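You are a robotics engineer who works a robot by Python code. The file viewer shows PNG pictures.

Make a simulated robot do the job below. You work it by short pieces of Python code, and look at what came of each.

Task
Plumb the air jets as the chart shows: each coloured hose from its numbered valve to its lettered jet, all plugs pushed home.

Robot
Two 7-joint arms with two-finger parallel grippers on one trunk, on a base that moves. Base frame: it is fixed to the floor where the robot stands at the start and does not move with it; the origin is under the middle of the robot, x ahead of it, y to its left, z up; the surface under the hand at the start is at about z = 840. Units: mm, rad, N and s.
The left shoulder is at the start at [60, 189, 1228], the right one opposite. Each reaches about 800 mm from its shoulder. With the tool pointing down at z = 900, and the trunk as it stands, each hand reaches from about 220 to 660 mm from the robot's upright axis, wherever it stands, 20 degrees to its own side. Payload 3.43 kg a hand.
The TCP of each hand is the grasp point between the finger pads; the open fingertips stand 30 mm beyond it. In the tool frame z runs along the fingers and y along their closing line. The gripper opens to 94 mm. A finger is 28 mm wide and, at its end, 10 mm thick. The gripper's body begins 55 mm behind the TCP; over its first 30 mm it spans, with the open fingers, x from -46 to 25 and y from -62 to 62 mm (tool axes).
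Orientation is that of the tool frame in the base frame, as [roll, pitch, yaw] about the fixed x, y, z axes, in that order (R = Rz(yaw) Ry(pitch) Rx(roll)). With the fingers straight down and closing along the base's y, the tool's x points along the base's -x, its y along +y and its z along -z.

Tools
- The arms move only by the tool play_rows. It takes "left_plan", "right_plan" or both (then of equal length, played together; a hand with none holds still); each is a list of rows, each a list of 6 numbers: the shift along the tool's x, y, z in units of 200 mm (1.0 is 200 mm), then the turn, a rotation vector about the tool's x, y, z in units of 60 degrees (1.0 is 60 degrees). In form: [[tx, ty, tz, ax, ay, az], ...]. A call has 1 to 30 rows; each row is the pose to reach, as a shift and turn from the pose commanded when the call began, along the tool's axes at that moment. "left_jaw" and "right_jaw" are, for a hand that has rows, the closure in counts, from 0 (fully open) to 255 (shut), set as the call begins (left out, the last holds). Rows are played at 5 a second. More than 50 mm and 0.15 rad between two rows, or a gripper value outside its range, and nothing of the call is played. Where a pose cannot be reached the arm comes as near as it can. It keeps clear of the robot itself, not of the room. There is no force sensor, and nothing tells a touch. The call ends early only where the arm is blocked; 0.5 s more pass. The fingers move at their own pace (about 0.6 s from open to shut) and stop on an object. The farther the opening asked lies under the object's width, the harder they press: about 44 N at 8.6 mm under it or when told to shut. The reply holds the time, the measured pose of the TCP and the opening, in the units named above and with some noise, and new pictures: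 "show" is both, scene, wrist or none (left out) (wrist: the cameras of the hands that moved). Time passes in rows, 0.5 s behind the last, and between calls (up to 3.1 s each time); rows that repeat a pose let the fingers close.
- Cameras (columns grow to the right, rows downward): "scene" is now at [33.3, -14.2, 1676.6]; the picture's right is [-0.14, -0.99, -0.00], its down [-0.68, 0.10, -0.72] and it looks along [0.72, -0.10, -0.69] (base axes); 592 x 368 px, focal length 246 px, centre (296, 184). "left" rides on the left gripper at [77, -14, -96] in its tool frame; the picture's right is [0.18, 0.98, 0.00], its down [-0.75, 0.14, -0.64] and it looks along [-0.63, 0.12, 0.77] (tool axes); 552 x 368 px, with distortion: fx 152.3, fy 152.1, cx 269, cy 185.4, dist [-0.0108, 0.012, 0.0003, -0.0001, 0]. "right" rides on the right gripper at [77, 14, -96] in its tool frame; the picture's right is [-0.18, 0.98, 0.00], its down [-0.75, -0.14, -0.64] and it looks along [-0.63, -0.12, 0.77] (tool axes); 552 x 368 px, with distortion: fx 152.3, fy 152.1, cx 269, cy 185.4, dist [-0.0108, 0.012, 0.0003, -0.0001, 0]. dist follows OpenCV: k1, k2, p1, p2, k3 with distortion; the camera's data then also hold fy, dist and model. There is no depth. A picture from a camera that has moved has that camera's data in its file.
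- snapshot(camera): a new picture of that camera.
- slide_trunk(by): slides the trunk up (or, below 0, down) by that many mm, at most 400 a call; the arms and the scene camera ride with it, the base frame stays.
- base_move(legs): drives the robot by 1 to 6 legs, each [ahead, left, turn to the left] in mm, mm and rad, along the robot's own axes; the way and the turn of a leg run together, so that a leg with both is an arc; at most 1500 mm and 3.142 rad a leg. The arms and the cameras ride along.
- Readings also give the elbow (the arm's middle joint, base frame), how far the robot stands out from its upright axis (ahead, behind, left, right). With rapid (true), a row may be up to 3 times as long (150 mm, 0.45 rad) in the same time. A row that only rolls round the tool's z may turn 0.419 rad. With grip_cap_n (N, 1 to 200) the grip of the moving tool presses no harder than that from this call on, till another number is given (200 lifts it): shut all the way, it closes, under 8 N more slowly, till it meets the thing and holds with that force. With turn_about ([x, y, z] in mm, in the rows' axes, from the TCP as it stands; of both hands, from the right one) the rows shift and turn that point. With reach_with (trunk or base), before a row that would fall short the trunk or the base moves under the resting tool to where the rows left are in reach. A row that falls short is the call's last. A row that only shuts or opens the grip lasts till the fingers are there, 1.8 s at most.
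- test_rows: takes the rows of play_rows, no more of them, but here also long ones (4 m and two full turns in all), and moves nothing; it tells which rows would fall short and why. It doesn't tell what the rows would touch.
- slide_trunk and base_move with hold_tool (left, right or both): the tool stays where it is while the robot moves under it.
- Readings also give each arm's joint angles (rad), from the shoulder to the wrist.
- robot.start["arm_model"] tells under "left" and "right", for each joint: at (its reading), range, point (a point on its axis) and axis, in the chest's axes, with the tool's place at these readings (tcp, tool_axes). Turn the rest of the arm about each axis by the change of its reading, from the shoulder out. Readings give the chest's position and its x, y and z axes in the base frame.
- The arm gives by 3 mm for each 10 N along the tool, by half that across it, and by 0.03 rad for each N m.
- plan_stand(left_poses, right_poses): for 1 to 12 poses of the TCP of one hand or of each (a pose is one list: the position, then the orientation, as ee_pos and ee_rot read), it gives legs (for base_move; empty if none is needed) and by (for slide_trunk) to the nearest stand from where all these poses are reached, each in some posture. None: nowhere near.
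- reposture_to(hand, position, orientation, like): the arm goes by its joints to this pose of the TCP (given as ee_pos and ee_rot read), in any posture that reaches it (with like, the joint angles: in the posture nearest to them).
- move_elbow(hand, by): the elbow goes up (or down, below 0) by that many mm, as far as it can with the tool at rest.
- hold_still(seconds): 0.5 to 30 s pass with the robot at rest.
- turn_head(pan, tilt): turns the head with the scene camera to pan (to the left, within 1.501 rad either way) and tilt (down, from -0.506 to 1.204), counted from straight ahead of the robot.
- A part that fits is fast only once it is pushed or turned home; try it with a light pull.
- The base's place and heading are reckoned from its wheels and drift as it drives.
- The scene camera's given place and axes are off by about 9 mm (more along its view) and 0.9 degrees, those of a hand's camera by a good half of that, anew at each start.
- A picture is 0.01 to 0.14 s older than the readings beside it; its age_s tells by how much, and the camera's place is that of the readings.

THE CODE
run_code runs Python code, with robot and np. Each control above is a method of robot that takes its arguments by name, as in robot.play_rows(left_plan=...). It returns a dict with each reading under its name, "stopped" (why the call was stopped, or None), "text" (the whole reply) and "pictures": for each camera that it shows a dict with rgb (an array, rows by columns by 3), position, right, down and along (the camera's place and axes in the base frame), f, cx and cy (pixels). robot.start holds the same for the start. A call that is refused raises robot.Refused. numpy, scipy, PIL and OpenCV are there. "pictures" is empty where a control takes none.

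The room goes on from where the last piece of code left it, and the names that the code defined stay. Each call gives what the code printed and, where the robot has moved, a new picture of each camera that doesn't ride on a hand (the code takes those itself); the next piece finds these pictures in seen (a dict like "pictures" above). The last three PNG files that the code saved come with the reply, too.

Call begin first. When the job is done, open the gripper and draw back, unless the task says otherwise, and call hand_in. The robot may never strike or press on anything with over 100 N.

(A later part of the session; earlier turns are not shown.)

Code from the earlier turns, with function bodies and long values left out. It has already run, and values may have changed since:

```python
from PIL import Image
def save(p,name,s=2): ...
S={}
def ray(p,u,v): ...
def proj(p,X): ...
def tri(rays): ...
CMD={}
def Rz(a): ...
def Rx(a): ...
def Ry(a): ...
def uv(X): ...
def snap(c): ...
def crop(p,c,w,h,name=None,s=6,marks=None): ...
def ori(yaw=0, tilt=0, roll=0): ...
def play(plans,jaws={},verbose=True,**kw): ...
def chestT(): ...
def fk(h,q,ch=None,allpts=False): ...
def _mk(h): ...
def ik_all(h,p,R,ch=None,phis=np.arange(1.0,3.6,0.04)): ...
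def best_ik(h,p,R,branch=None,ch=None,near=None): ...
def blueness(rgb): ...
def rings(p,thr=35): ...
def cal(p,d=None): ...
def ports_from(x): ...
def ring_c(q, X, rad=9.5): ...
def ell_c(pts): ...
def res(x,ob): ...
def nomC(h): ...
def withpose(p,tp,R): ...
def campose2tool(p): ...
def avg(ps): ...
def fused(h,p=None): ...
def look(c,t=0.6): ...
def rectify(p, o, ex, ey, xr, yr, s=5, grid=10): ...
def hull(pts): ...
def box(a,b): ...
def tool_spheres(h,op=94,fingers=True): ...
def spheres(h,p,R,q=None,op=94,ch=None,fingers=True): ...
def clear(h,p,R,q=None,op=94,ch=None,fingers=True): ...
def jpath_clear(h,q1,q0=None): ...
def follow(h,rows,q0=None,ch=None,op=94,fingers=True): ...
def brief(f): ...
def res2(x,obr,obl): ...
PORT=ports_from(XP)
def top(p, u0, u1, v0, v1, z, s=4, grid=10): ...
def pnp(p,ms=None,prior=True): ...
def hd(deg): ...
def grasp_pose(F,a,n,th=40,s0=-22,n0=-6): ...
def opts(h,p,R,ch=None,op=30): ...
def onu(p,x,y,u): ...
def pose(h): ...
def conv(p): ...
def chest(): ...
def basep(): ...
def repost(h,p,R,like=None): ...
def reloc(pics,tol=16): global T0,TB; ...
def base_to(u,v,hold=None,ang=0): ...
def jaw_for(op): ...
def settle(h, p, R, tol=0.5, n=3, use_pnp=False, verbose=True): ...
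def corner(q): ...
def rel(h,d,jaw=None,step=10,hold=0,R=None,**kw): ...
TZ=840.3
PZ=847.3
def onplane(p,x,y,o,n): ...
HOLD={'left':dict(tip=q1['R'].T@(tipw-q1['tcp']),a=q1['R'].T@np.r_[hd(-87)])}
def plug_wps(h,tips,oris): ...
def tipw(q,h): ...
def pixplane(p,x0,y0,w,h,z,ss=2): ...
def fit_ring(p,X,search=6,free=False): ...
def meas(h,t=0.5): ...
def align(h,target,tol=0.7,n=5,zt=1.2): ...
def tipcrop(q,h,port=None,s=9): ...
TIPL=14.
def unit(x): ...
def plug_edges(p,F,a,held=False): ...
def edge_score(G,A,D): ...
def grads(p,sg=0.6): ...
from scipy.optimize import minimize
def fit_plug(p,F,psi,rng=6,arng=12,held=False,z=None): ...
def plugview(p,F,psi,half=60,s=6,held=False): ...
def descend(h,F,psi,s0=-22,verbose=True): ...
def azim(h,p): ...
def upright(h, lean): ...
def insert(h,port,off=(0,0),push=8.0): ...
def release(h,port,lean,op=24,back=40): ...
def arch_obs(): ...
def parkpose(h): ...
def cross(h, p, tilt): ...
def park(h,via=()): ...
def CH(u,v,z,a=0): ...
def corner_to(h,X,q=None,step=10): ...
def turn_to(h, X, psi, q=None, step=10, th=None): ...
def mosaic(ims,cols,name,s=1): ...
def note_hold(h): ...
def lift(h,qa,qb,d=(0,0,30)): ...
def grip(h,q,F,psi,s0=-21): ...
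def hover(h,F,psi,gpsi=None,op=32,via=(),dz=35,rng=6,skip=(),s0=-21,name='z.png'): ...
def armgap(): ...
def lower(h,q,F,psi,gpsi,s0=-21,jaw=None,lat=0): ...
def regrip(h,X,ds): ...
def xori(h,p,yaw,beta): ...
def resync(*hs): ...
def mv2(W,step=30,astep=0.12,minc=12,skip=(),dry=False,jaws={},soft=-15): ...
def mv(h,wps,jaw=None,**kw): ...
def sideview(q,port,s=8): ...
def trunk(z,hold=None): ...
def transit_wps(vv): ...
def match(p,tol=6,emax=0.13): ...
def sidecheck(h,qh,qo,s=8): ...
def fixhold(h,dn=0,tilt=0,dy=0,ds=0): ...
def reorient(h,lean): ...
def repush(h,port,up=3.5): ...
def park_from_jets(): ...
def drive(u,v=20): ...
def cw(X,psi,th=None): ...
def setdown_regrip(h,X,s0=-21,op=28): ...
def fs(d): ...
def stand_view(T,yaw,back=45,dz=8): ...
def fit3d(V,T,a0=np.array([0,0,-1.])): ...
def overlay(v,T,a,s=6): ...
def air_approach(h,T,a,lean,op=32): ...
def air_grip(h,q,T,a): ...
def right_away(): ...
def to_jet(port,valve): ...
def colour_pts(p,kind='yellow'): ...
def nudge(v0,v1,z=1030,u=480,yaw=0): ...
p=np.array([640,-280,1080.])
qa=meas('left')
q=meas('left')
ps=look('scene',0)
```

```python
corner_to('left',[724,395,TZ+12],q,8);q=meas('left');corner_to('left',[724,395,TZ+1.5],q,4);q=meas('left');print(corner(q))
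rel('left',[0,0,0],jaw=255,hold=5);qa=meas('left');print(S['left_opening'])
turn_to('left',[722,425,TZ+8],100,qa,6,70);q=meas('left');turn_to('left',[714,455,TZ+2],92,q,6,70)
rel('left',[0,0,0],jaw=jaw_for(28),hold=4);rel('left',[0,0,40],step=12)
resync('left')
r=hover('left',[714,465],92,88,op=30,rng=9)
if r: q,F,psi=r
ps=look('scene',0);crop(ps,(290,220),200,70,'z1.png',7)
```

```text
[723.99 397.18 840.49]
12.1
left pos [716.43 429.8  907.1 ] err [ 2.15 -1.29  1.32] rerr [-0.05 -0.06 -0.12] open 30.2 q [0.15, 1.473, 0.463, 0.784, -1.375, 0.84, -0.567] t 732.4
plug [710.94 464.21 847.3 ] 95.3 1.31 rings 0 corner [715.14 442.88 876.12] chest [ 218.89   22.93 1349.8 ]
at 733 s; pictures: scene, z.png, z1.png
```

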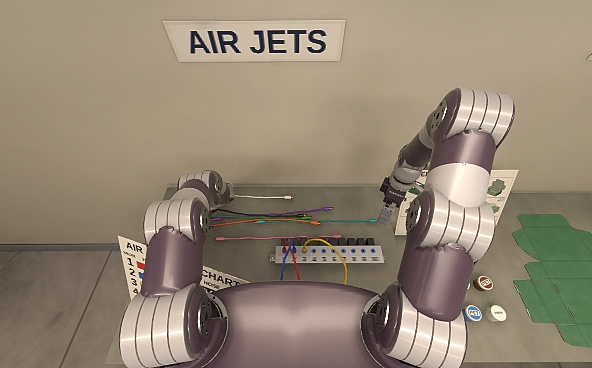

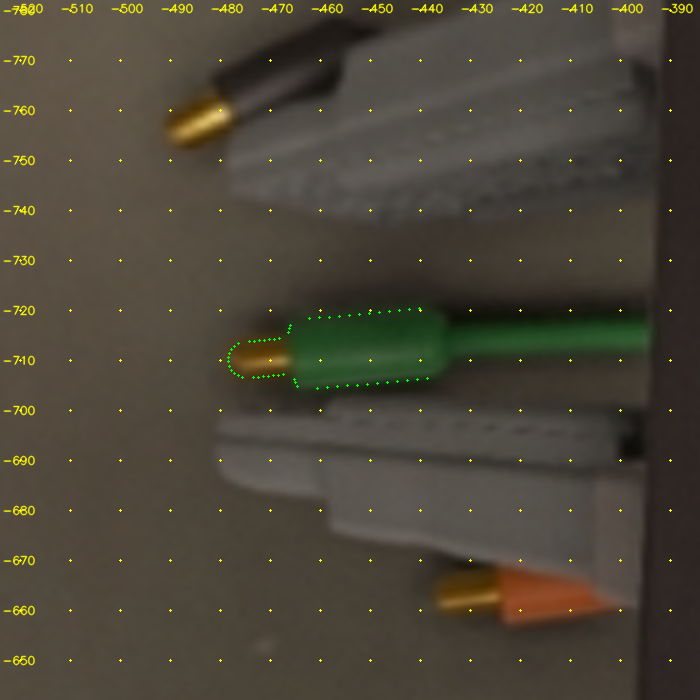

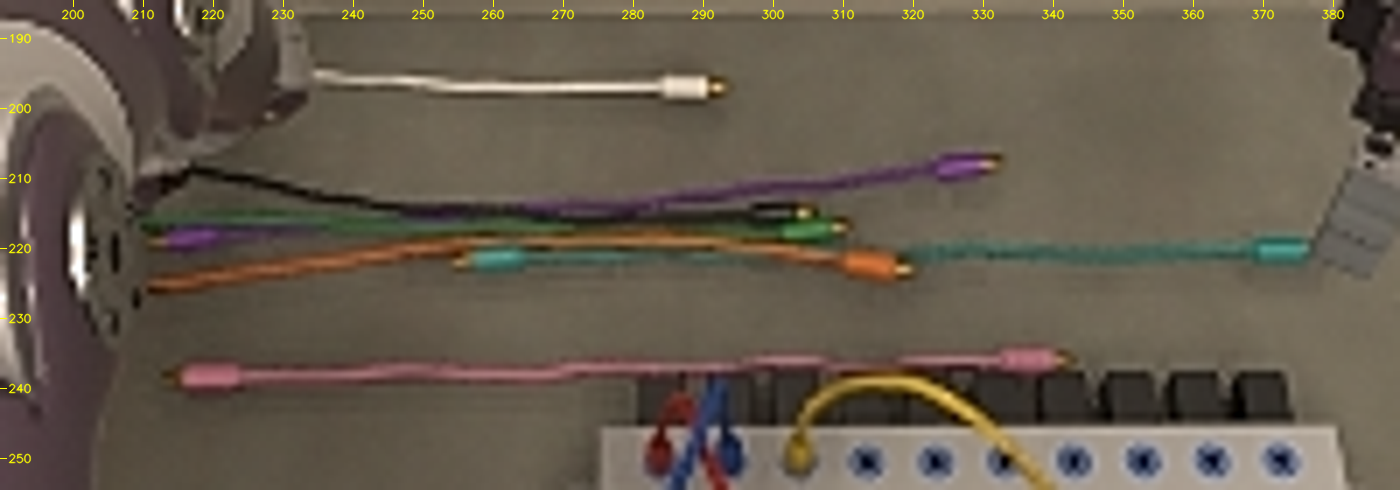

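```python
q,F,psi=lower('left',q,F,psi,93,jaw=28)
qa,qb=grip('left',q,F,psi,-21);qc=lift('left',qa,qb,(0,-3,30))
resync('left')
def peel_wps(p0,vR,uR=715):
    # p0: TCP now; vR: v of the far plug's rear
    p1=np.array([min(p0[0],735),vR+300,1060.])
    return [((p0+p1)/2+[0,15,10],ori(-92,-30)),(p1,xori('left',p1,-95,-2)),(p1,xori('left',p1,-95,62)),([p1[0]+15,vR+210,1160],ori(-75,42))]
w=peel_wps(CMD['left'][0],0)
ok=mv('left',w,step=14,astep=0.1)
ps=look('scene',0);crop(ps,(290,200),200,110,'z1.png',6)
```

```text
low [712.95 443.   846.83] [712.13 464.77 847.3 ] 95.7 1.29
 down [713.77 443.   840.07] s0 -20.7 lat -0.2
 held [714.35 443.11 840.42] open 12.4 tip [14.91 -0.59 50.63] px [269.41 141.47] dpsi -5.9 s0 -20.7 1.4
left pos [ 728.91  209.36 1159.5 ] err [-2.39 -0.64 -0.5 ] rerr [-0.02 -0.12  0.01] open 0.0 q [0.307, 0.951, -0.157, 1.812, -2.114, -0.897, 0.707] t 752.0
at 752 s; pictures: scene, m.png, z1.png
```

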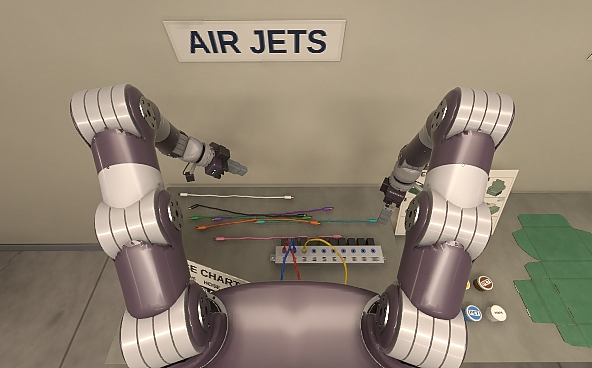

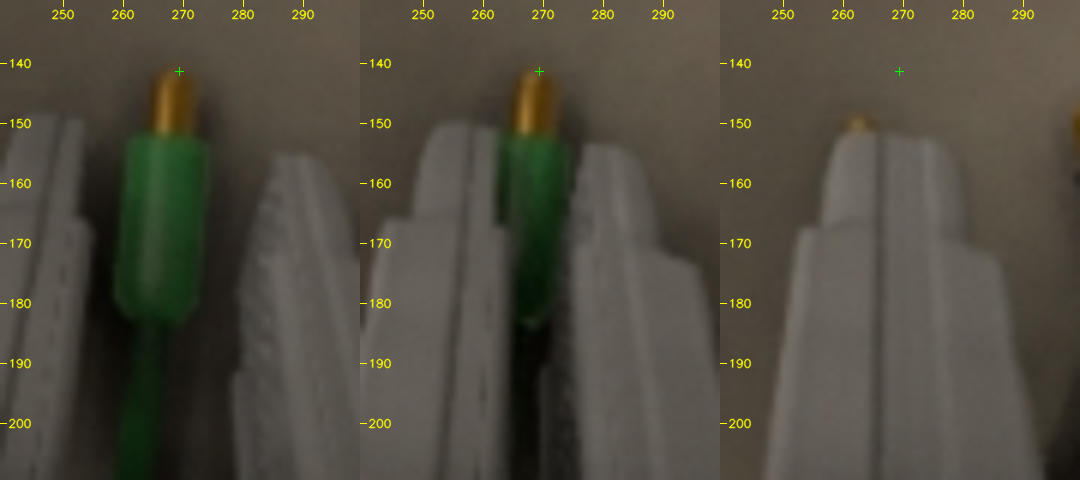

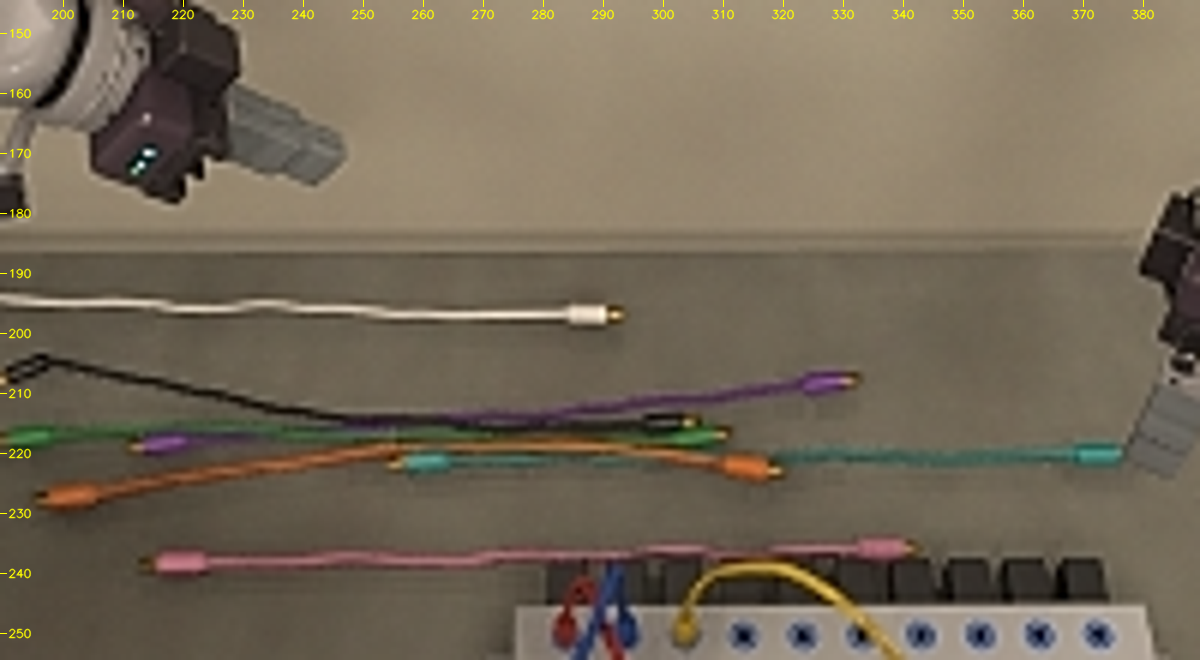

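```python
resync('left')
p1=np.array([715,300,1060.])
r=hover('left',[712,464],94,93,op=30,rng=9,via=[(p1,xori('left',p1,-95,62)),(p1,xori('left',p1,-95,-2)),([715,400,960],ori(-88,-35))])
def touch(h,verbose=True):
    # go down until the fingertips are held up by the table; end about 1.2 mm pressed
    q=meas(h,0);z0=corner(q)[2];c0=CMD[h][0][2];log=[]
    rel(h,[0,0,TZ-3.5-z0],step=2.5);q=meas(h,0.4);z1=corner(q)[2];lag=z1-(z0+CMD[h][0][2]-c0);log.append((round(z1,1),round(lag,1)))
    while lag<2.6 and len(log)<3:
        rel(h,[0,0,-1.8]);q=meas(h,0.4);z1=corner(q)[2];lag=z1-(z0+CMD[h][0][2]-c0);log.append((round(z1,1),round(lag,1)))
    rel(h,[0,0,max(lag-2.0,0)]);q=meas(h,0.4)
    if verbose: print(' touch',log,'->',round(corner(q)[2],1))
    return q
def grip(h,q,F,psi,s0=-21):
    a=hd(psi)
    for i in range(3):
        tg=F+a*s0;tg[2]=TZ+2.5;e=tg-corner(q)
        if i and abs(e@a)<0.9 and np.linalg.norm(e[:2])<1.6: break
        rel(h,e,step=3);q=meas(h);F2,psi2,sc=fit_plug(q,F,psi,3,4)
        if np.linalg.norm(F2-F)<3.5: F=F2
    q=touch(h);F2,psi2,sc=fit_plug(q,F,psi,3,4,z=corner(q)[2]+7)
    print(' down',corner(q),'s0',round((corner(q)-F2)@a,1),'lat',round(np.cross(a,corner(q)-F2)[2],1))
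    rel(h,[0,0,0],jaw=255,hold=5);q1=meas(h);o1=S[h+'_opening']
    rel(h,[0,0,12],step=3);qb=note_hold(h);print(' opening',o1,S[h+'_opening'])
    mosaic([crop(x,(270,170),60,80,s=6,marks=[HOLD[h]['px']]) for x in(q,q1,qb)],3,'m.png')
    return S[h+'_opening']>10.5
if r:
    q,F,psi=r;q,F,psi=lower('left',q,F,psi,93,jaw=28);ok=grip('left',q,F,psi,-20.5)
```

```text
left pos [715.72 431.89 906.7 ] err [1.58 1.75 0.92] rerr [-0.23  0.2  -0.11] open 30.2 q [0.152, 1.623, 0.105, 1.002, -1.306, 0.867, -0.55] t 759.5
plug [710.63 461.72 847.3 ] 97.4 1.25 rings 0 corner [713.87 443.37 875.49] chest [ 219.88   21.49 1347.2 ]
 low [714.15 439.73 843.92] [710.61 461.94 847.3 ] 97.2 1.24
Traceback (most recent call last):
  File "code113", line 21, in grip
    q=touch(h);F2,psi2,sc=fit_plug(q,F,psi,3,4,z=corner(q)[2]+7)
  File "code113", line 8, in touch
    rel(h,[0,0,TZ-3.5-z0],step=2.5);q=meas(h,0.4);z1=corner(q)[2];lag=z1-(z0+CMD[h][0][2]-c0);log.append((round(z1,1),round(lag,1)))
                                      ~~~~^^^^^^^
  File "code40", line 15, in meas
    pic=look(h,t);ms=match(pic,6)
  File "code18", line 8, in look
    if t: upd(robot.hold_still(seconds=t))
              ~~~~~~~~~~~~~~~~^^^^^^^^^^^
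Refused: 0.4 is not a number from 0.5 to 30
at 765 s; pictures: scene, z.png
```

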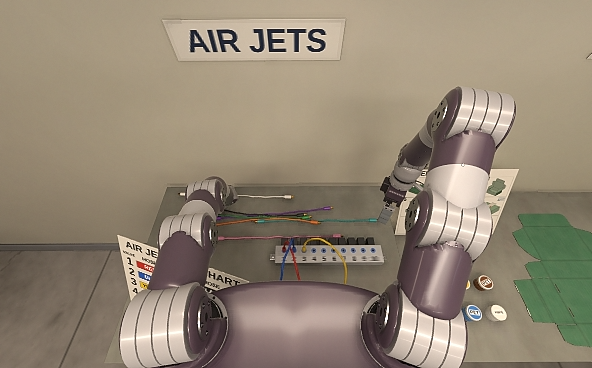

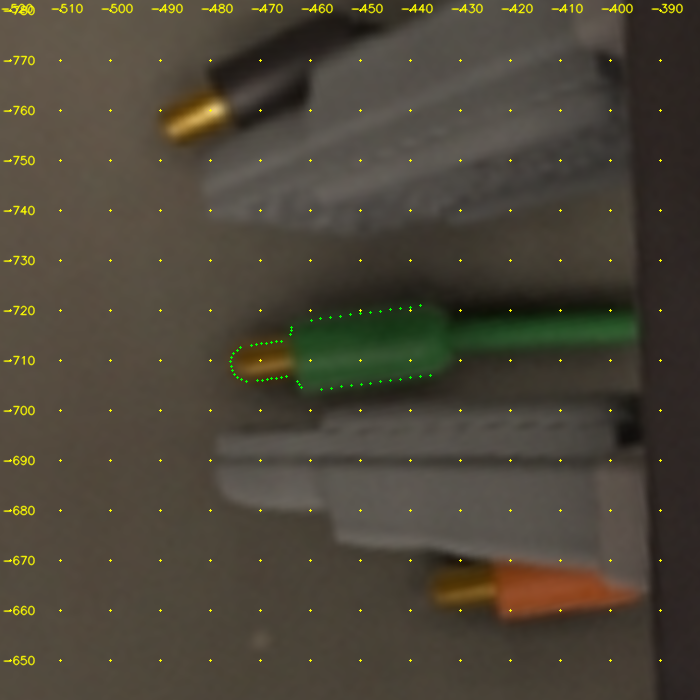

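```python
print(corner(meas('left')))
rel('left',[0,0,6],step=3)
def touch(h,verbose=True):
    q=meas(h,0);z0=corner(q)[2];c0=CMD[h][0][2];log=[]
    rel(h,[0,0,TZ-3.5-z0],step=2.5);q=meas(h);z1=corner(q)[2];lag=z1-(z0+CMD[h][0][2]-c0);log.append((round(z1,1),round(lag,1)))
    while lag<2.6 and len(log)<3:
        rel(h,[0,0,-1.8]);q=meas(h);z1=corner(q)[2];lag=z1-(z0+CMD[h][0][2]-c0);log.append((round(z1,1),round(lag,1)))
    rel(h,[0,0,max(lag-2.0,0)]);q=meas(h)
    if verbose: print(' touch',np.array(log).tolist(),'->',round(corner(q)[2],1))
    return q
q=meas('left');ok=grip('left',q,F,psi,-20.5)
```

```text
[712.14 441.61 839.86]
 touch [[840.5, 3.7]] -> 839.8
 down [713.63 440.9  839.8 ] s0 -20.8 lat -0.7
 held [712.49 442.43 849.43] open 12.1 tip [14.84  0.12 50.79] px [270.07 141.57] dpsi -3.7 s0 -20.7 1.38
 opening 12.1 12.1
at 775 s; pictures: scene, m.png
```

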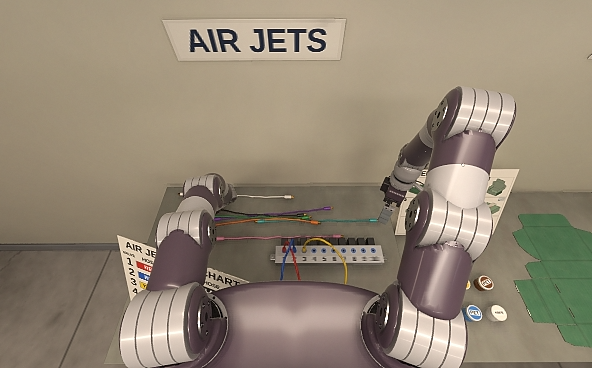

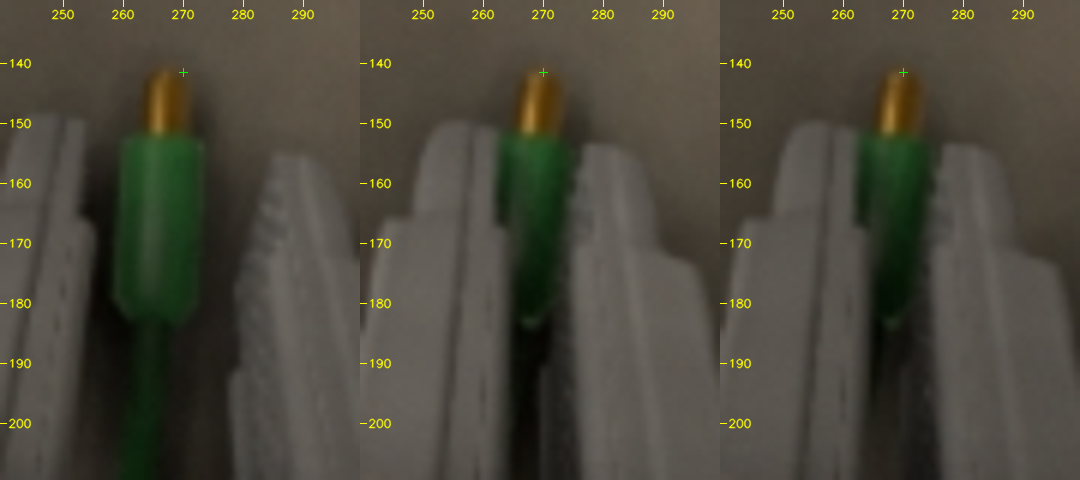

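```python
def held(h):
    ok=S[h+'_opening']>10.5
    if not ok: print('LOST',h,S[h+'_opening'])
    return ok
rel('left',[0,-3,25],step=6);q=meas('left');print(S['left_opening'])
if held('left'):
    resync('left');w=peel_wps(CMD['left'][0],0)
    ok=mv('left',w[:1],step=12,astep=0.08) and held('left') and mv('left',w[1:],step=14,astep=0.1) and held('left')
q2=meas('left');mosaic([crop(x,(270,170),60,80,s=6,marks=[HOLD['left']['px']]) for x in(q,q2)],2,'m.png')
ps=look('scene',0);crop(ps,(290,200),200,110,'z1.png',6)
```

```text
12.1
left pos [711.98 378.48 991.6 ] err [ 0.43  0.24 -1.52] rerr [ 0.02  0.03 -0.09] open 12.1 q [0.148, 1.155, 0.19, 1.436, -1.157, 0.565, -0.695] t 779.8
left pos [ 728.62  210.11 1159.1 ] err [ 2.06  0.11 -0.9 ] rerr [ 0.03  0.12 -0.19] open 12.1 q [0.305, 0.948, -0.147, 1.801, -2.121, -0.899, 0.712] t 787.7
at 789 s; pictures: scene, m.png, z1.png
```

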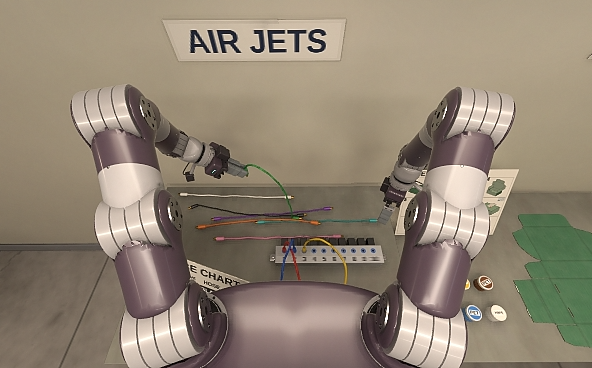

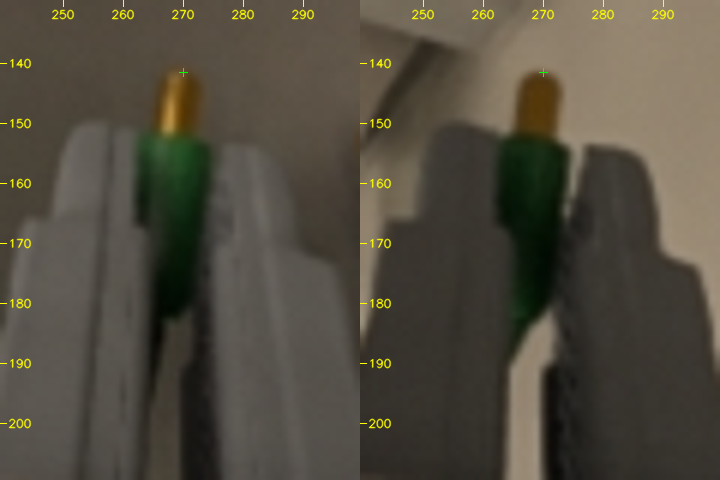

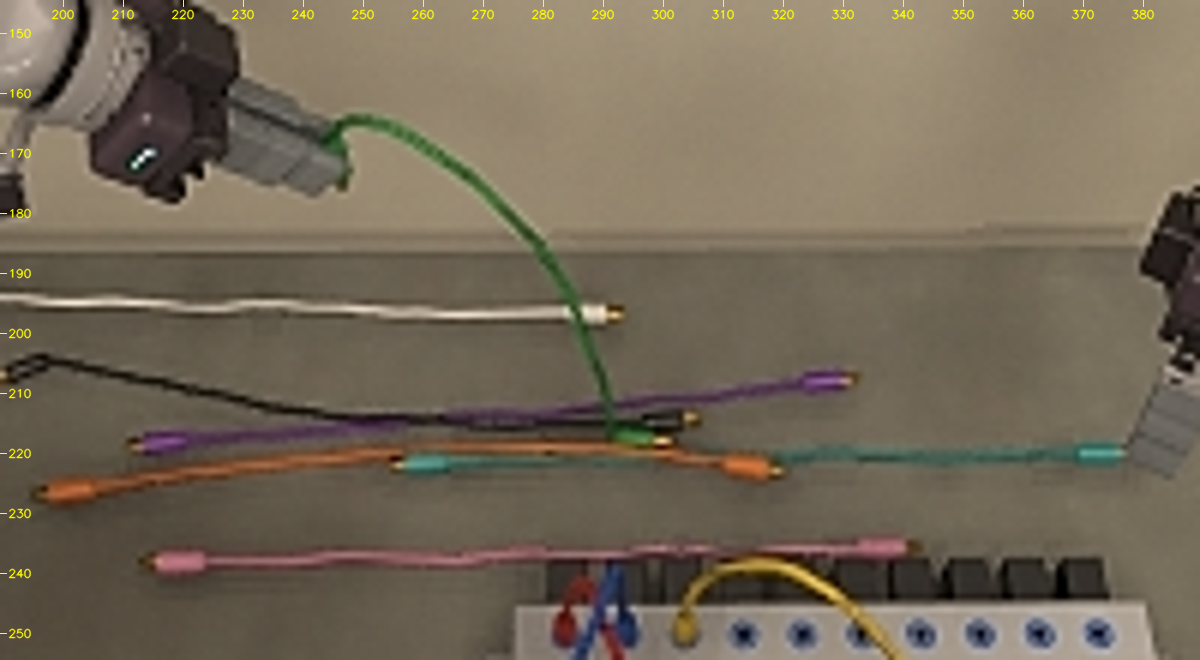

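```python
def hang(via=(),P=(765,0,1305)):
    ok=mv('left',list(via)+[(P,ori(-80,42))],step=12)
    T=np.array(P)+[-70,-100,-385]
    p=np.array([620,-290,1060.])
    w=[(p,xori('right',p,45,-8)),(p,xori('right',p,45,55))] if S['right_joint angles'][5]>0 else []
    ok=ok and mv('right',w+[stand_view(T,55,95,35)],jaw=0)
    v=meas('right',2.5);ps=look('scene',0)
    mosaic([crop(v,(275,150),160,120,s=5,marks=proj(v,T)),crop(ps,proj(ps,T)[0],100,120,s=5,marks=proj(ps,T))],2,'z.png');return v,ps
v,ps=hang([([745,160,1240],None),([760,110,1305],None)])
```

```text
left pos [ 766.28   -0.3  1303.  ] err [ 1.28 -0.3  -2.  ] rerr [-0.12  0.05 -0.02] open 12.1 q [-0.159, 0.789, -0.243, 1.606, -2.236, -0.941, 1.361] t 794.9
right pos [ 628.35 -197.84 1002.3 ] err [ 1.23 -0.9  -0.3 ] rerr [ 0.09  0.13 -0.05] open 94.0 q [0.482, 1.155, 0.106, 2.012, -1.3, -0.761, -0.19] t 800.0
at 802 s; pictures: scene, z.png
```

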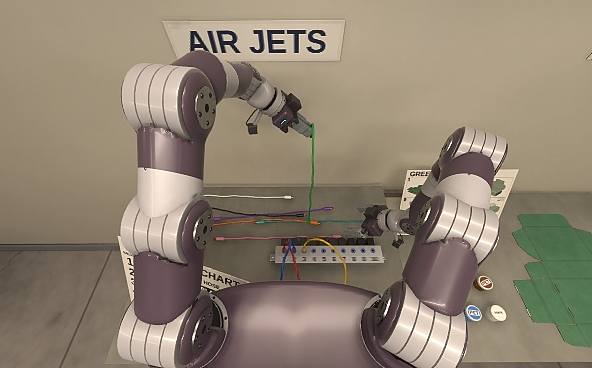

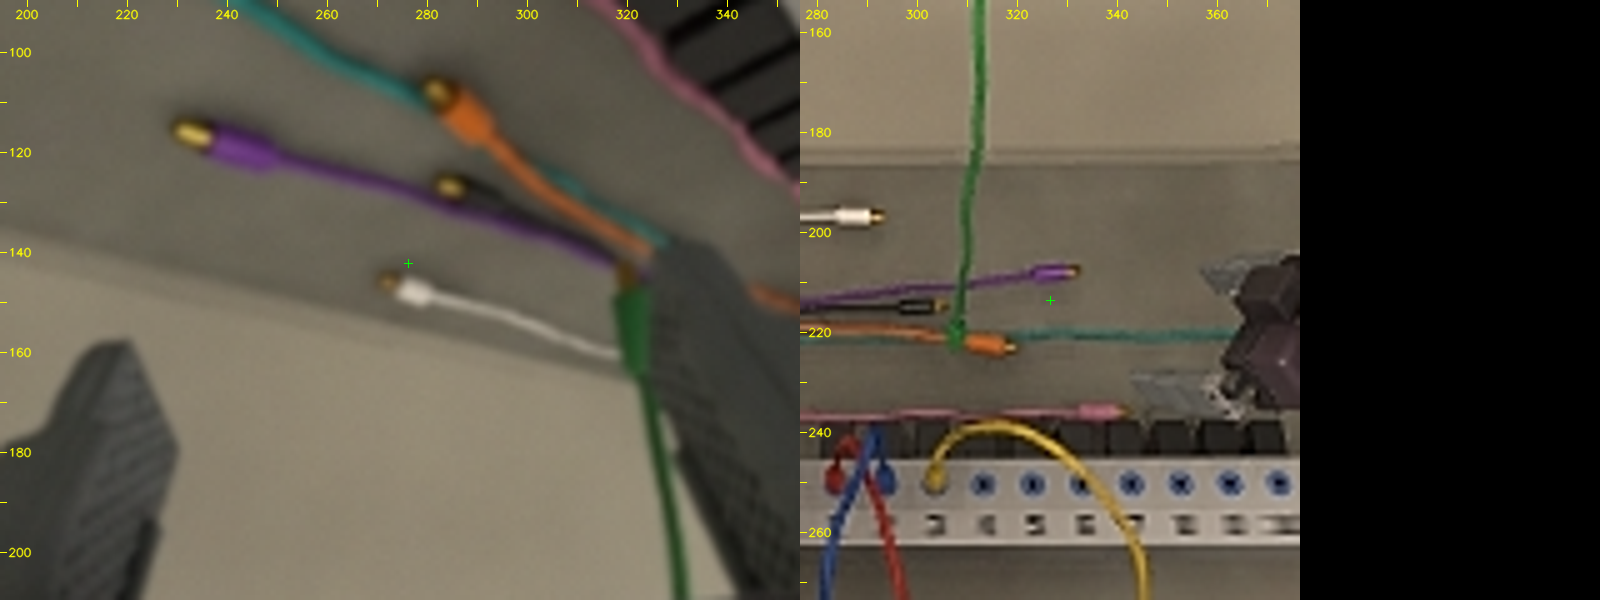

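```python
def fit3d(V,T,a0=np.array([0,0,-1.]),rng=6):
    Gs=[grads(v) for v in V]
    def ax(x): return unit(a0+[x[3]/40,x[4]/40,0])
    f=lambda x:-np.mean([edge_score(G,*plug_edges(v,x[:3]-ax(x)*TIPL,ax(x))) for G,v in zip(Gs,V)])
    E=[plug_edges(v,T-a0*TIPL,a0) for v in V];b=[proj(v,T)[0] for v in V];c=[]
    g=np.arange(-rng,rng+.1,1.5);D=np.stack(np.meshgrid(g,g,g),-1).reshape(-1,3);sh=[proj(v,T+D)-b_ for v,b_ in zip(V,b)]
    for k in range(len(D)): c.append((-np.mean([edge_score(G,e[0]+s_[k],e[1]) for G,e,s_ in zip(Gs,E,sh)]),k))
    c.sort();best=None
    for _,k in c[:3]:
        x0=np.r_[T+D[k],0,0]
        for i in range(2):
            s=minimize(f,x0,method='Nelder-Mead',options=dict(initial_simplex=np.vstack([x0,x0+np.eye(5)*1.2]),xatol=.03,fatol=1e-4));x0=s.x
        if best is None or s.fun<best.fun: best=s
    return best.x[:3],ax(best.x),-best.fun
def air_look(T,lean,target=(700,-110)):
    d=np.r_[np.array(target)-T[:2],0];resync()
    if np.linalg.norm(d)>15:
        ok=mv('right',[stand_view(T+d,52,75,25)]) and mv('left',[(CMD['left'][0]+d,None)],step=8);T=T+d
        if not ok: return None
    V=[]
    for yaw,bk,dz in((52,60,22),(108,55,12),(lean+180,55,12)):
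        if not mv('right',[stand_view(T,yaw,bk,dz)]): return None
        V.append(meas('right',2.5 if not V else 0.8))
    T,a,sc=fit3d(V,T,rng=9);print('tip',T,a,round(sc,2),[v['n'] for v in V])
    mosaic([overlay(v,T,a) for v in V],3,'z.png');return V,T,a
T,e=tri([ray(v,319.5,142),ray(ps,307.7,224.5)]);print(T,e)
r=air_look(T,-90)
```

```text
[651.12 -25.19 917.26] [2.4287208468003834, 2.4287208468005805]
right pos [ 640.95 -187.24  991.  ] err [1.5  0.26 1.14] rerr [0.14 0.19 0.45] open 94.0 q [0.436, 1.187, 0.117, 1.976, -1.21, -0.773, -0.192] t 803.6
left pos [ 815.43  -85.56 1305.2 ] err [ 1.44 -1.6   0.79] rerr [0.   0.08 0.03] open 12.1 q [-0.302, 1.028, -0.264, 1.166, -2.346, -0.99, 1.667] t 807.0
right pos [ 649.04 -173.56  986.7 ] err [ 0.35  2.12 -0.16] rerr [0.09 0.12 0.37] open 94.0 q [0.387, 1.201, 0.119, 1.955, -1.171, -0.777, -0.178] t 807.6
right pos [ 725.12 -184.78  977.  ] err [ 0.9  -0.26  0.14] rerr [0.22 0.05 0.47] open 94.0 q [0.295, 1.648, -0.222, 1.072, -2.512, -1.201, 0.552] t 813.0
right pos [ 699.93 -189.02  976.3 ] err [-0.07 -0.67 -0.56] rerr [ 0.06 -0.03  0.2 ] open 94.0 q [0.361, 1.456, -0.113, 1.426, -2.238, -0.922, 0.44] t 815.6
tip [ 698.75 -105.57  918.46] [-0.07  0.04 -1.  ] 0.97 [3, 4, 4]
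at 816 s; pictures: scene, z.png
```

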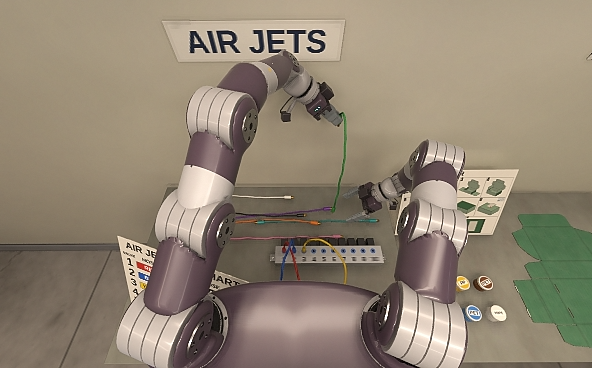

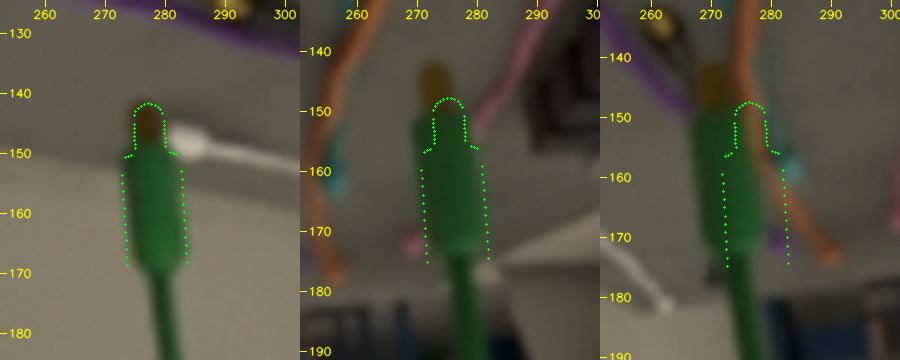

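```python
V,T,a=r
ims=[crop(V[2],(273,160),36,60,s=6)]
for i in range(7):
    v=look('right',0.5 if i<5 else 3);ims.append(crop(v,(273,160),36,60,s=6))
mosaic(ims,8,'z.png')
```

```text
at 825 s; pictures: scene, z.png
```

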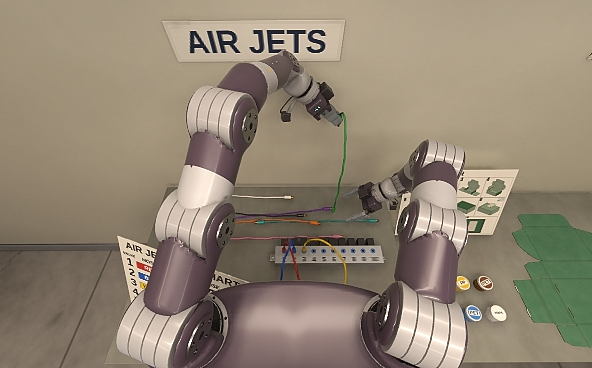

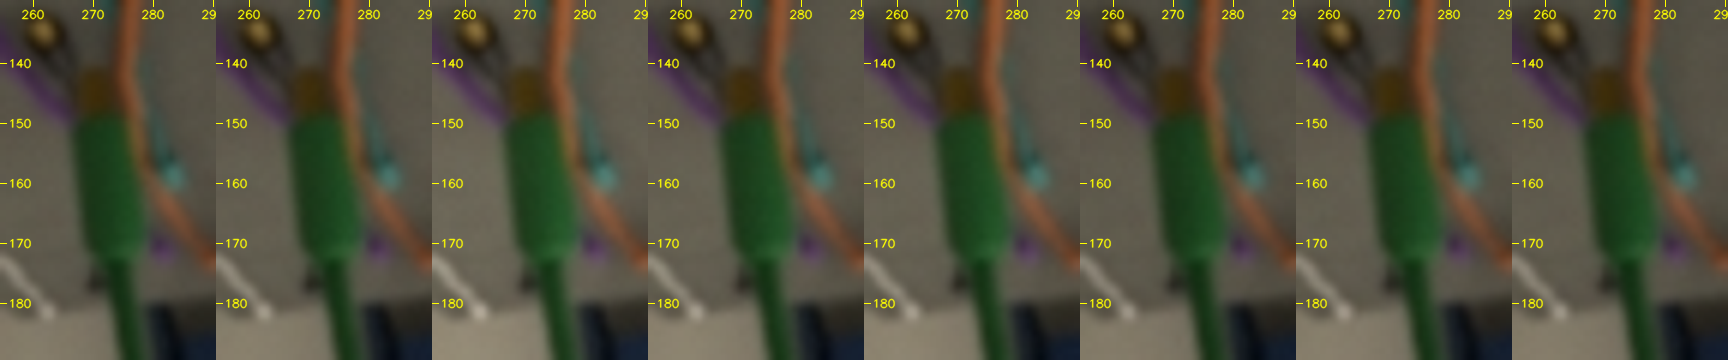

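```python
T,e=tri([ray(v,*c) for v,c in zip(V,((277,141),(272.7,141.8),(270.3,140.7)))]);print(T,e)
T,a,sc=fit3d(V,T,rng=1.5);print(T,a,sc);mosaic([overlay(v,T,a) for v in V],3,'z.png')
```

```text
[ 703.24 -103.49  909.51] [5.314225564525358, 2.919750503744395, 4.6427377170422]
[ 700.74 -104.39  910.47] [-0.02  0.04 -1.  ] 0.9274324997728782
at 825 s; pictures: z.png
```

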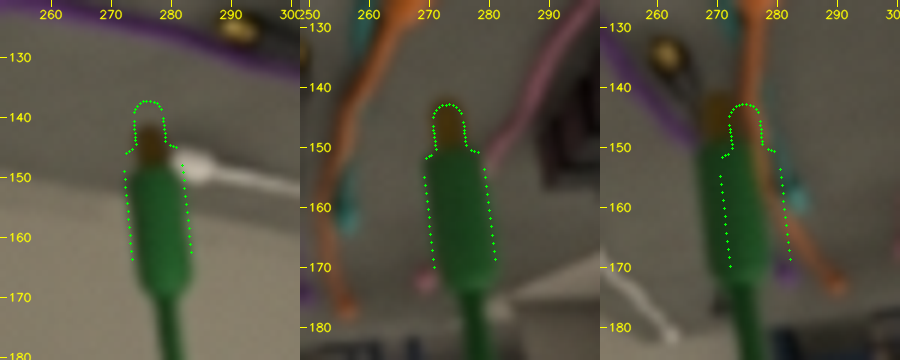

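```python
import inspect
r=air_look(np.array([704,-104,909.]),-90)
V,T,a=r
```

```text
right pos [ 654.87 -169.25  978.9 ] err [2.18 0.43 0.3 ] rerr [-0.08  0.09 -0.32] open 94.0 q [0.358, 1.187, 0.187, 1.89, -1.138, -0.773, -0.168] t 827.3
right pos [ 729.19 -179.    968.7 ] err [ 0.98 -0.48  0.1 ] rerr [-0.05  0.14  0.06] open 94.0 q [0.281, 1.665, -0.195, 1.014, -2.506, -1.203, 0.574] t 832.2
right pos [ 704.31 -181.52  970.5 ] err [0.31 0.83 1.9 ] rerr [ 0.23 -0.03 -0.49] open 94.0 q [0.346, 1.459, -0.073, 1.384, -2.213, -0.915, 0.445] t 834.0
tip [ 701.27 -113.75  908.08] [-0.01 -0.03 -1.  ] 0.85 [2, 4, 4]
at 835 s; pictures: scene, z.png
```

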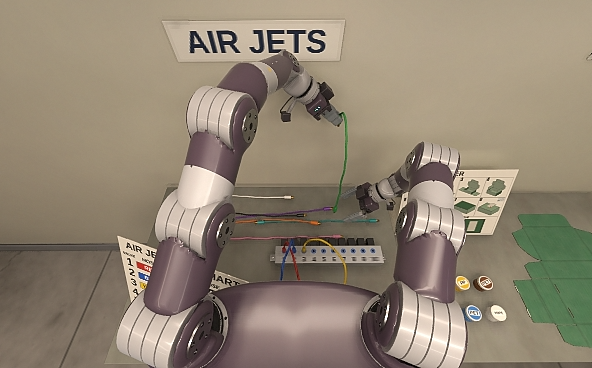

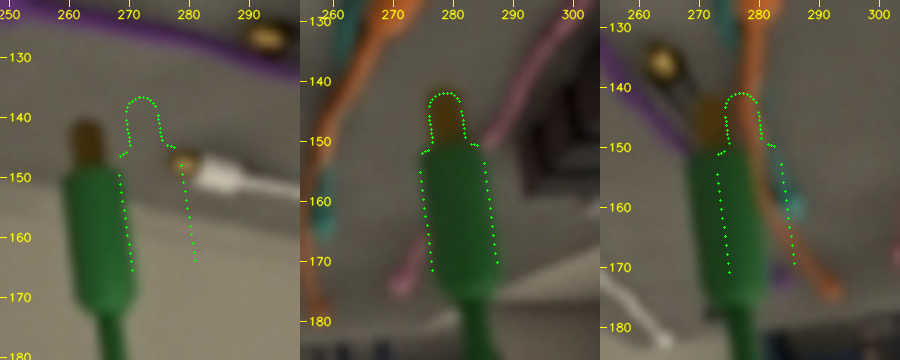

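```python
print(V[0].keys())
for v in V: print(v['n'],v.get('seen'),v['position'],v['tcp'])
tips=[(262.8,140.5),(278.7,141.8),(272,142.5)]
print(tri([ray(v,*p) for v,p in zip(V,tips)]))
print(tri([ray(v,*p) for v,p in zip(V[1:],tips[1:])]))
```

```text
dict_keys(['position', 'right', 'down', 'along', 'f', 'cx', 'cy', 'fy', 'dist', 'model', 'age_s', 'rgb', 'cam', 'poses', 'tcp', 'R', 'ch', 'qs', 'F', 'q', 'dx', 'rms', 'n', 'fused', 'seen'])
2 ['4', '5'] [ 571.11 -257.98 1002.96] [ 655.19 -169.3   980.18]
4 ['5', '6', '7', '8'] [ 755.58 -298.14  992.15] [ 728.71 -178.82  969.97]
4 ['4', '5', '6', '7'] [ 693.39 -304.15  992.18] [ 705.13 -182.33  970.45]
(array([ 705.68, -127.65,  914.39]), [0.42698578722759156, 0.8462040082687581, 0.9617764136172939])
(array([ 706.29, -132.29,  916.34]), [0.2987807988481415, 0.2987807988479864])
at 835 s; pictures: none, as the robot has not moved
```

```python
T,a,sc=fit3d(V,np.array([705.7,-127.7,914.4]),rng=4.5);print(T,a,sc)
mosaic([overlay(v,T,a) for v in V],3,'z.png')
```

```text
[ 705.85 -127.23  914.24] [-0.    0.01 -1.  ] 1.192279472573756
at 835 s; pictures: z.png
```

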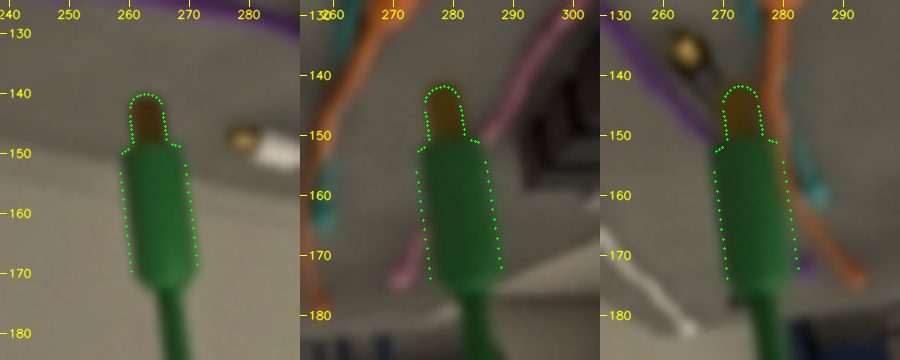

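```python
q=air_approach('right',T,a,-90)
mosaic([overlay(q,T,a),crop(q,(270,170),60,80,s=3)],2,'z.png')
```

```text
e [ 0.43 25.79  0.11] 4
  e [-0.71 -1.35  0.39] 4
  e [-0.27 -0.21 -0.5 ] 4
at 840 s; pictures: scene, z.png
```

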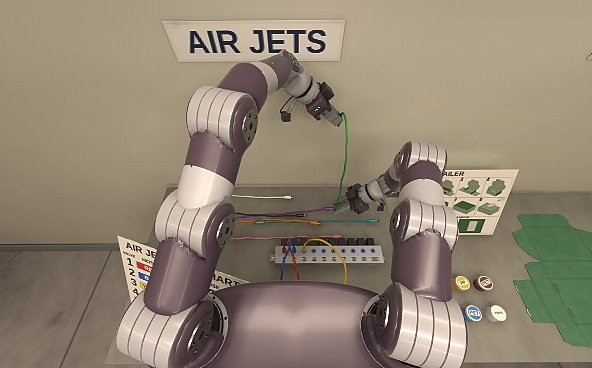

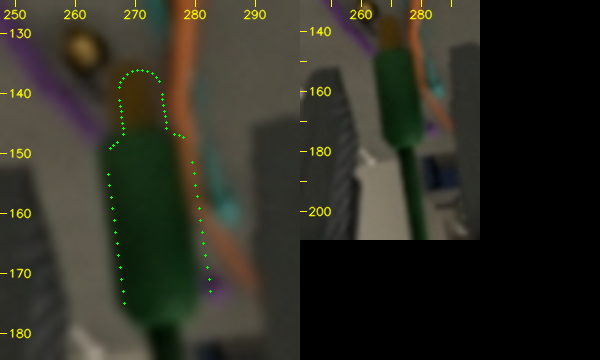

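```python
qb=air_grip('right',q,T,a)
im0=crop(qb,(270,160),50,70,s=6,marks=[HOLD['right']['px']])
if S['right_opening']>10.5:
    resync(); ok=mv('left',[([730,50,1230],None),([690,80,1170],ori(-80,42))],step=20)
    R_=upright('right',-90);n='4'
    ok=ok and mv('right',plug_wps('right',[[660,-110,950],PORT[n]+[30,-20,65],PORT[n]+[8,-10,50],PORT[n]+[0,0,20]],[R_]*4),step=20,dry=True)
    print(ok)
Image.fromarray(im0).save('z.png')
```

```text
held 12.2 [16.48 -0.84 51.73] [0.67 0.   0.74] [-0.84  1.09] [269.28 135.77]
left pos [ 690.85   79.66 1169.5 ] err [ 0.85 -0.34 -0.5 ] rerr [ 0.25  0.24 -0.31] open 12.1 q [0.01, 0.728, 0.068, 1.909, -1.888, -0.764, 0.641] t 846.3
right {'ok': True, 'q': array([ 0.14,  1.19,  0.4 ,  1.75, -1.49, -0.73, -0.3 ]), 'mg': np.float64(0.57), 'q6': np.float64(0.72)} {'vblock': 40, 'a3': 15}
arm gap 174
True
at 846 s; pictures: scene, z.png
```

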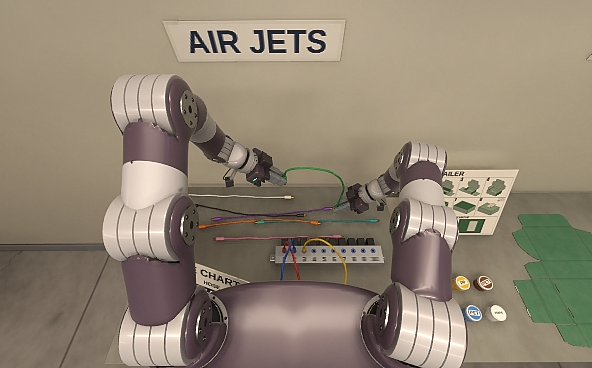

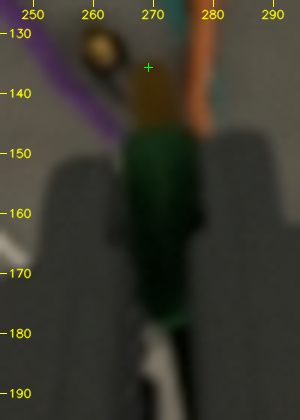

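```python
ok=mv('right',plug_wps('right',[[660,-110,950],PORT[n]+[30,-20,65],PORT[n]+[8,-10,50],PORT[n]+[0,0,20]],[R_]*4),step=20)
q=meas('right');print(tipw(q,'right')-PORT[n],q['seen'])
save(q,'right.png',2);Image.fromarray(tipcrop(q,'right',n,7)).save('z.png')
```

```text
right pos [562.23 -69.39 941.9 ] err [ 0.74 -0.91 -5.05] rerr [-0.06  0.2   0.11] open 12.2 q [0.143, 1.307, 0.211, 1.848, -1.459, -0.728, -0.339] t 850.0
[ 1.3  -2.26 16.53] ['4', '5', '6', 'D']
at 851 s; pictures: scene, right.png, z.png
```

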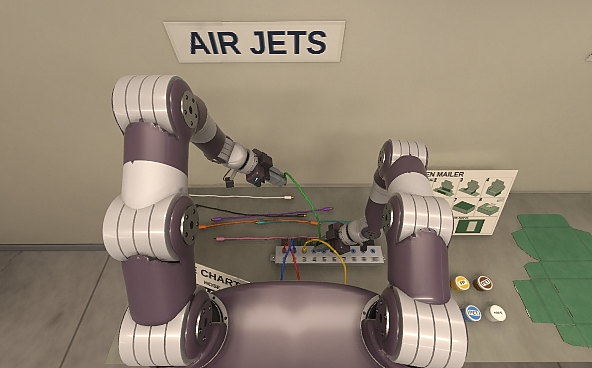

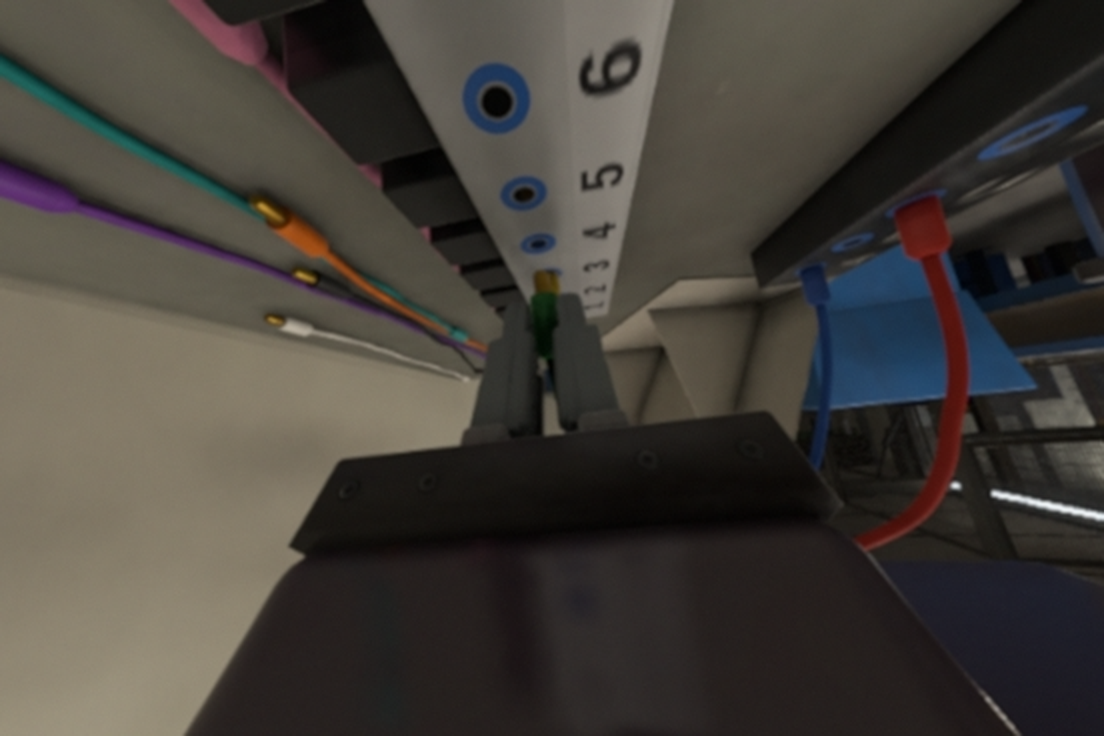

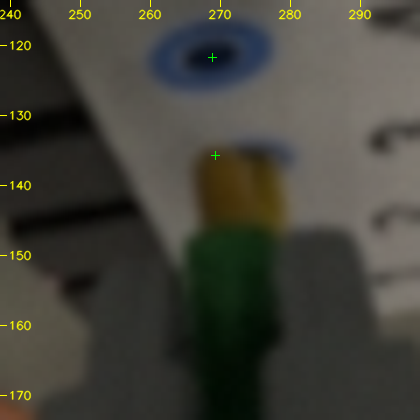

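```python
ok,q=insert('right','4',(0.3*hd(90))[:2]);print(ok)
```

```text
err [ -1.3    2.58 -12.55] ['4', '5', '6', 'D'] 0.09
  err [ 0.19  2.1  -2.05] ['5', '6', 'D'] 0.06
  err [0.42 0.13 0.15] ['5', '6'] 0.02
  cmd -2 tip [-1.15  0.88 -1.03] 2 [-0.04  0.02 -0.06]
  cmd -6 tip [-0.99  1.81 -2.37] 2 [ 0.35 -0.02  0.01]
  did not enter
False
at 857 s; pictures: scene, m.png
```

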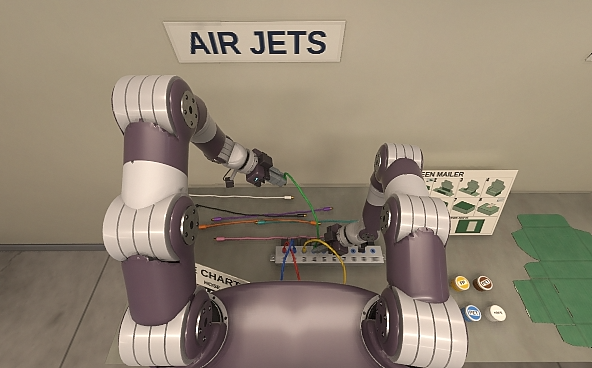

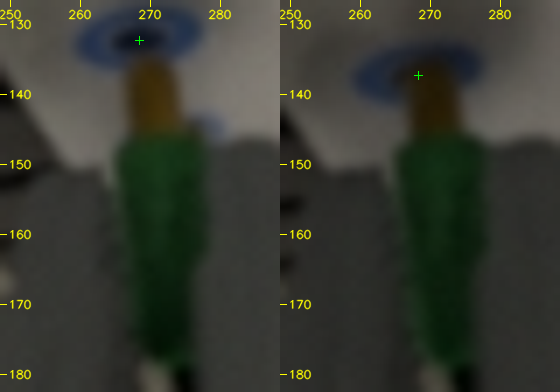

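```python
ok,q=insert('right','4',(1.3,-0.2));print(ok)
```

```text
  err [ 1.88 -2.4  -1.09] ['5', '6'] 0.01
  err [0.31 0.9  0.39] ['5', '6'] 0.02
  err [0.27 0.92 0.43] ['5', '6'] 0.02
  err [-0.77 -0.89 -0.69] ['5', '6'] 0.02
  err [ 0.17 -0.67  0.04] ['5', '6'] 0.02
  cmd -2 tip [ 1.36 -0.02 -1.48] 2 [ 0.06 -0.03 -0.02]
  cmd -6 tip [ 0.47 -0.09 -2.38] 2 [ 0.28 -0.01 -0.05]
  did not enter
False
at 865 s; pictures: scene, m.png
```

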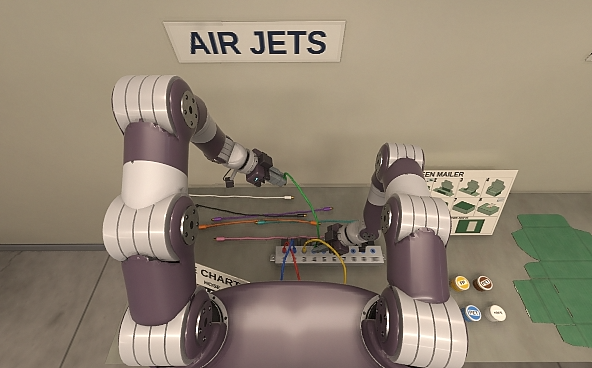

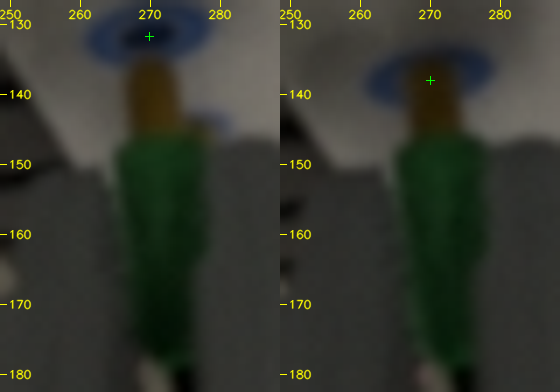

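```python
ok,q=insert('right','4',(1.0,2.6));print(ok)
```

```text
err [ 0.36  2.41 -2.2 ] ['5', '6'] 0.01
  err [ 0.19 -0.37  0.11] ['5', '6'] 0.01
  cmd -2 tip [ 0.99  2.62 -2.34] 2 [ 0.01  0.04 -0.04]
  cmd -6 tip [ 0.94  3.71 -5.95] 2 [0.4  0.18 0.03]
  cmd -11 tip [ 0.86  3.78 -9.75] 2 [0.38 0.06 0.  ]
  cmd -16 tip [  0.87   3.92 -14.08] 2 [ 0.49  0.04 -0.02]
  cmd -19.5 tip [  0.84   3.9  -15.4 ] 2 [ 0.74 -0.04  0.04]
  cmd -22.5 tip [  0.85   3.74 -15.35] 2 [ 0.8  -0.13  0.1 ]
  stop at -15.3 lag 7.2
True
at 876 s; pictures: scene, m.png
```

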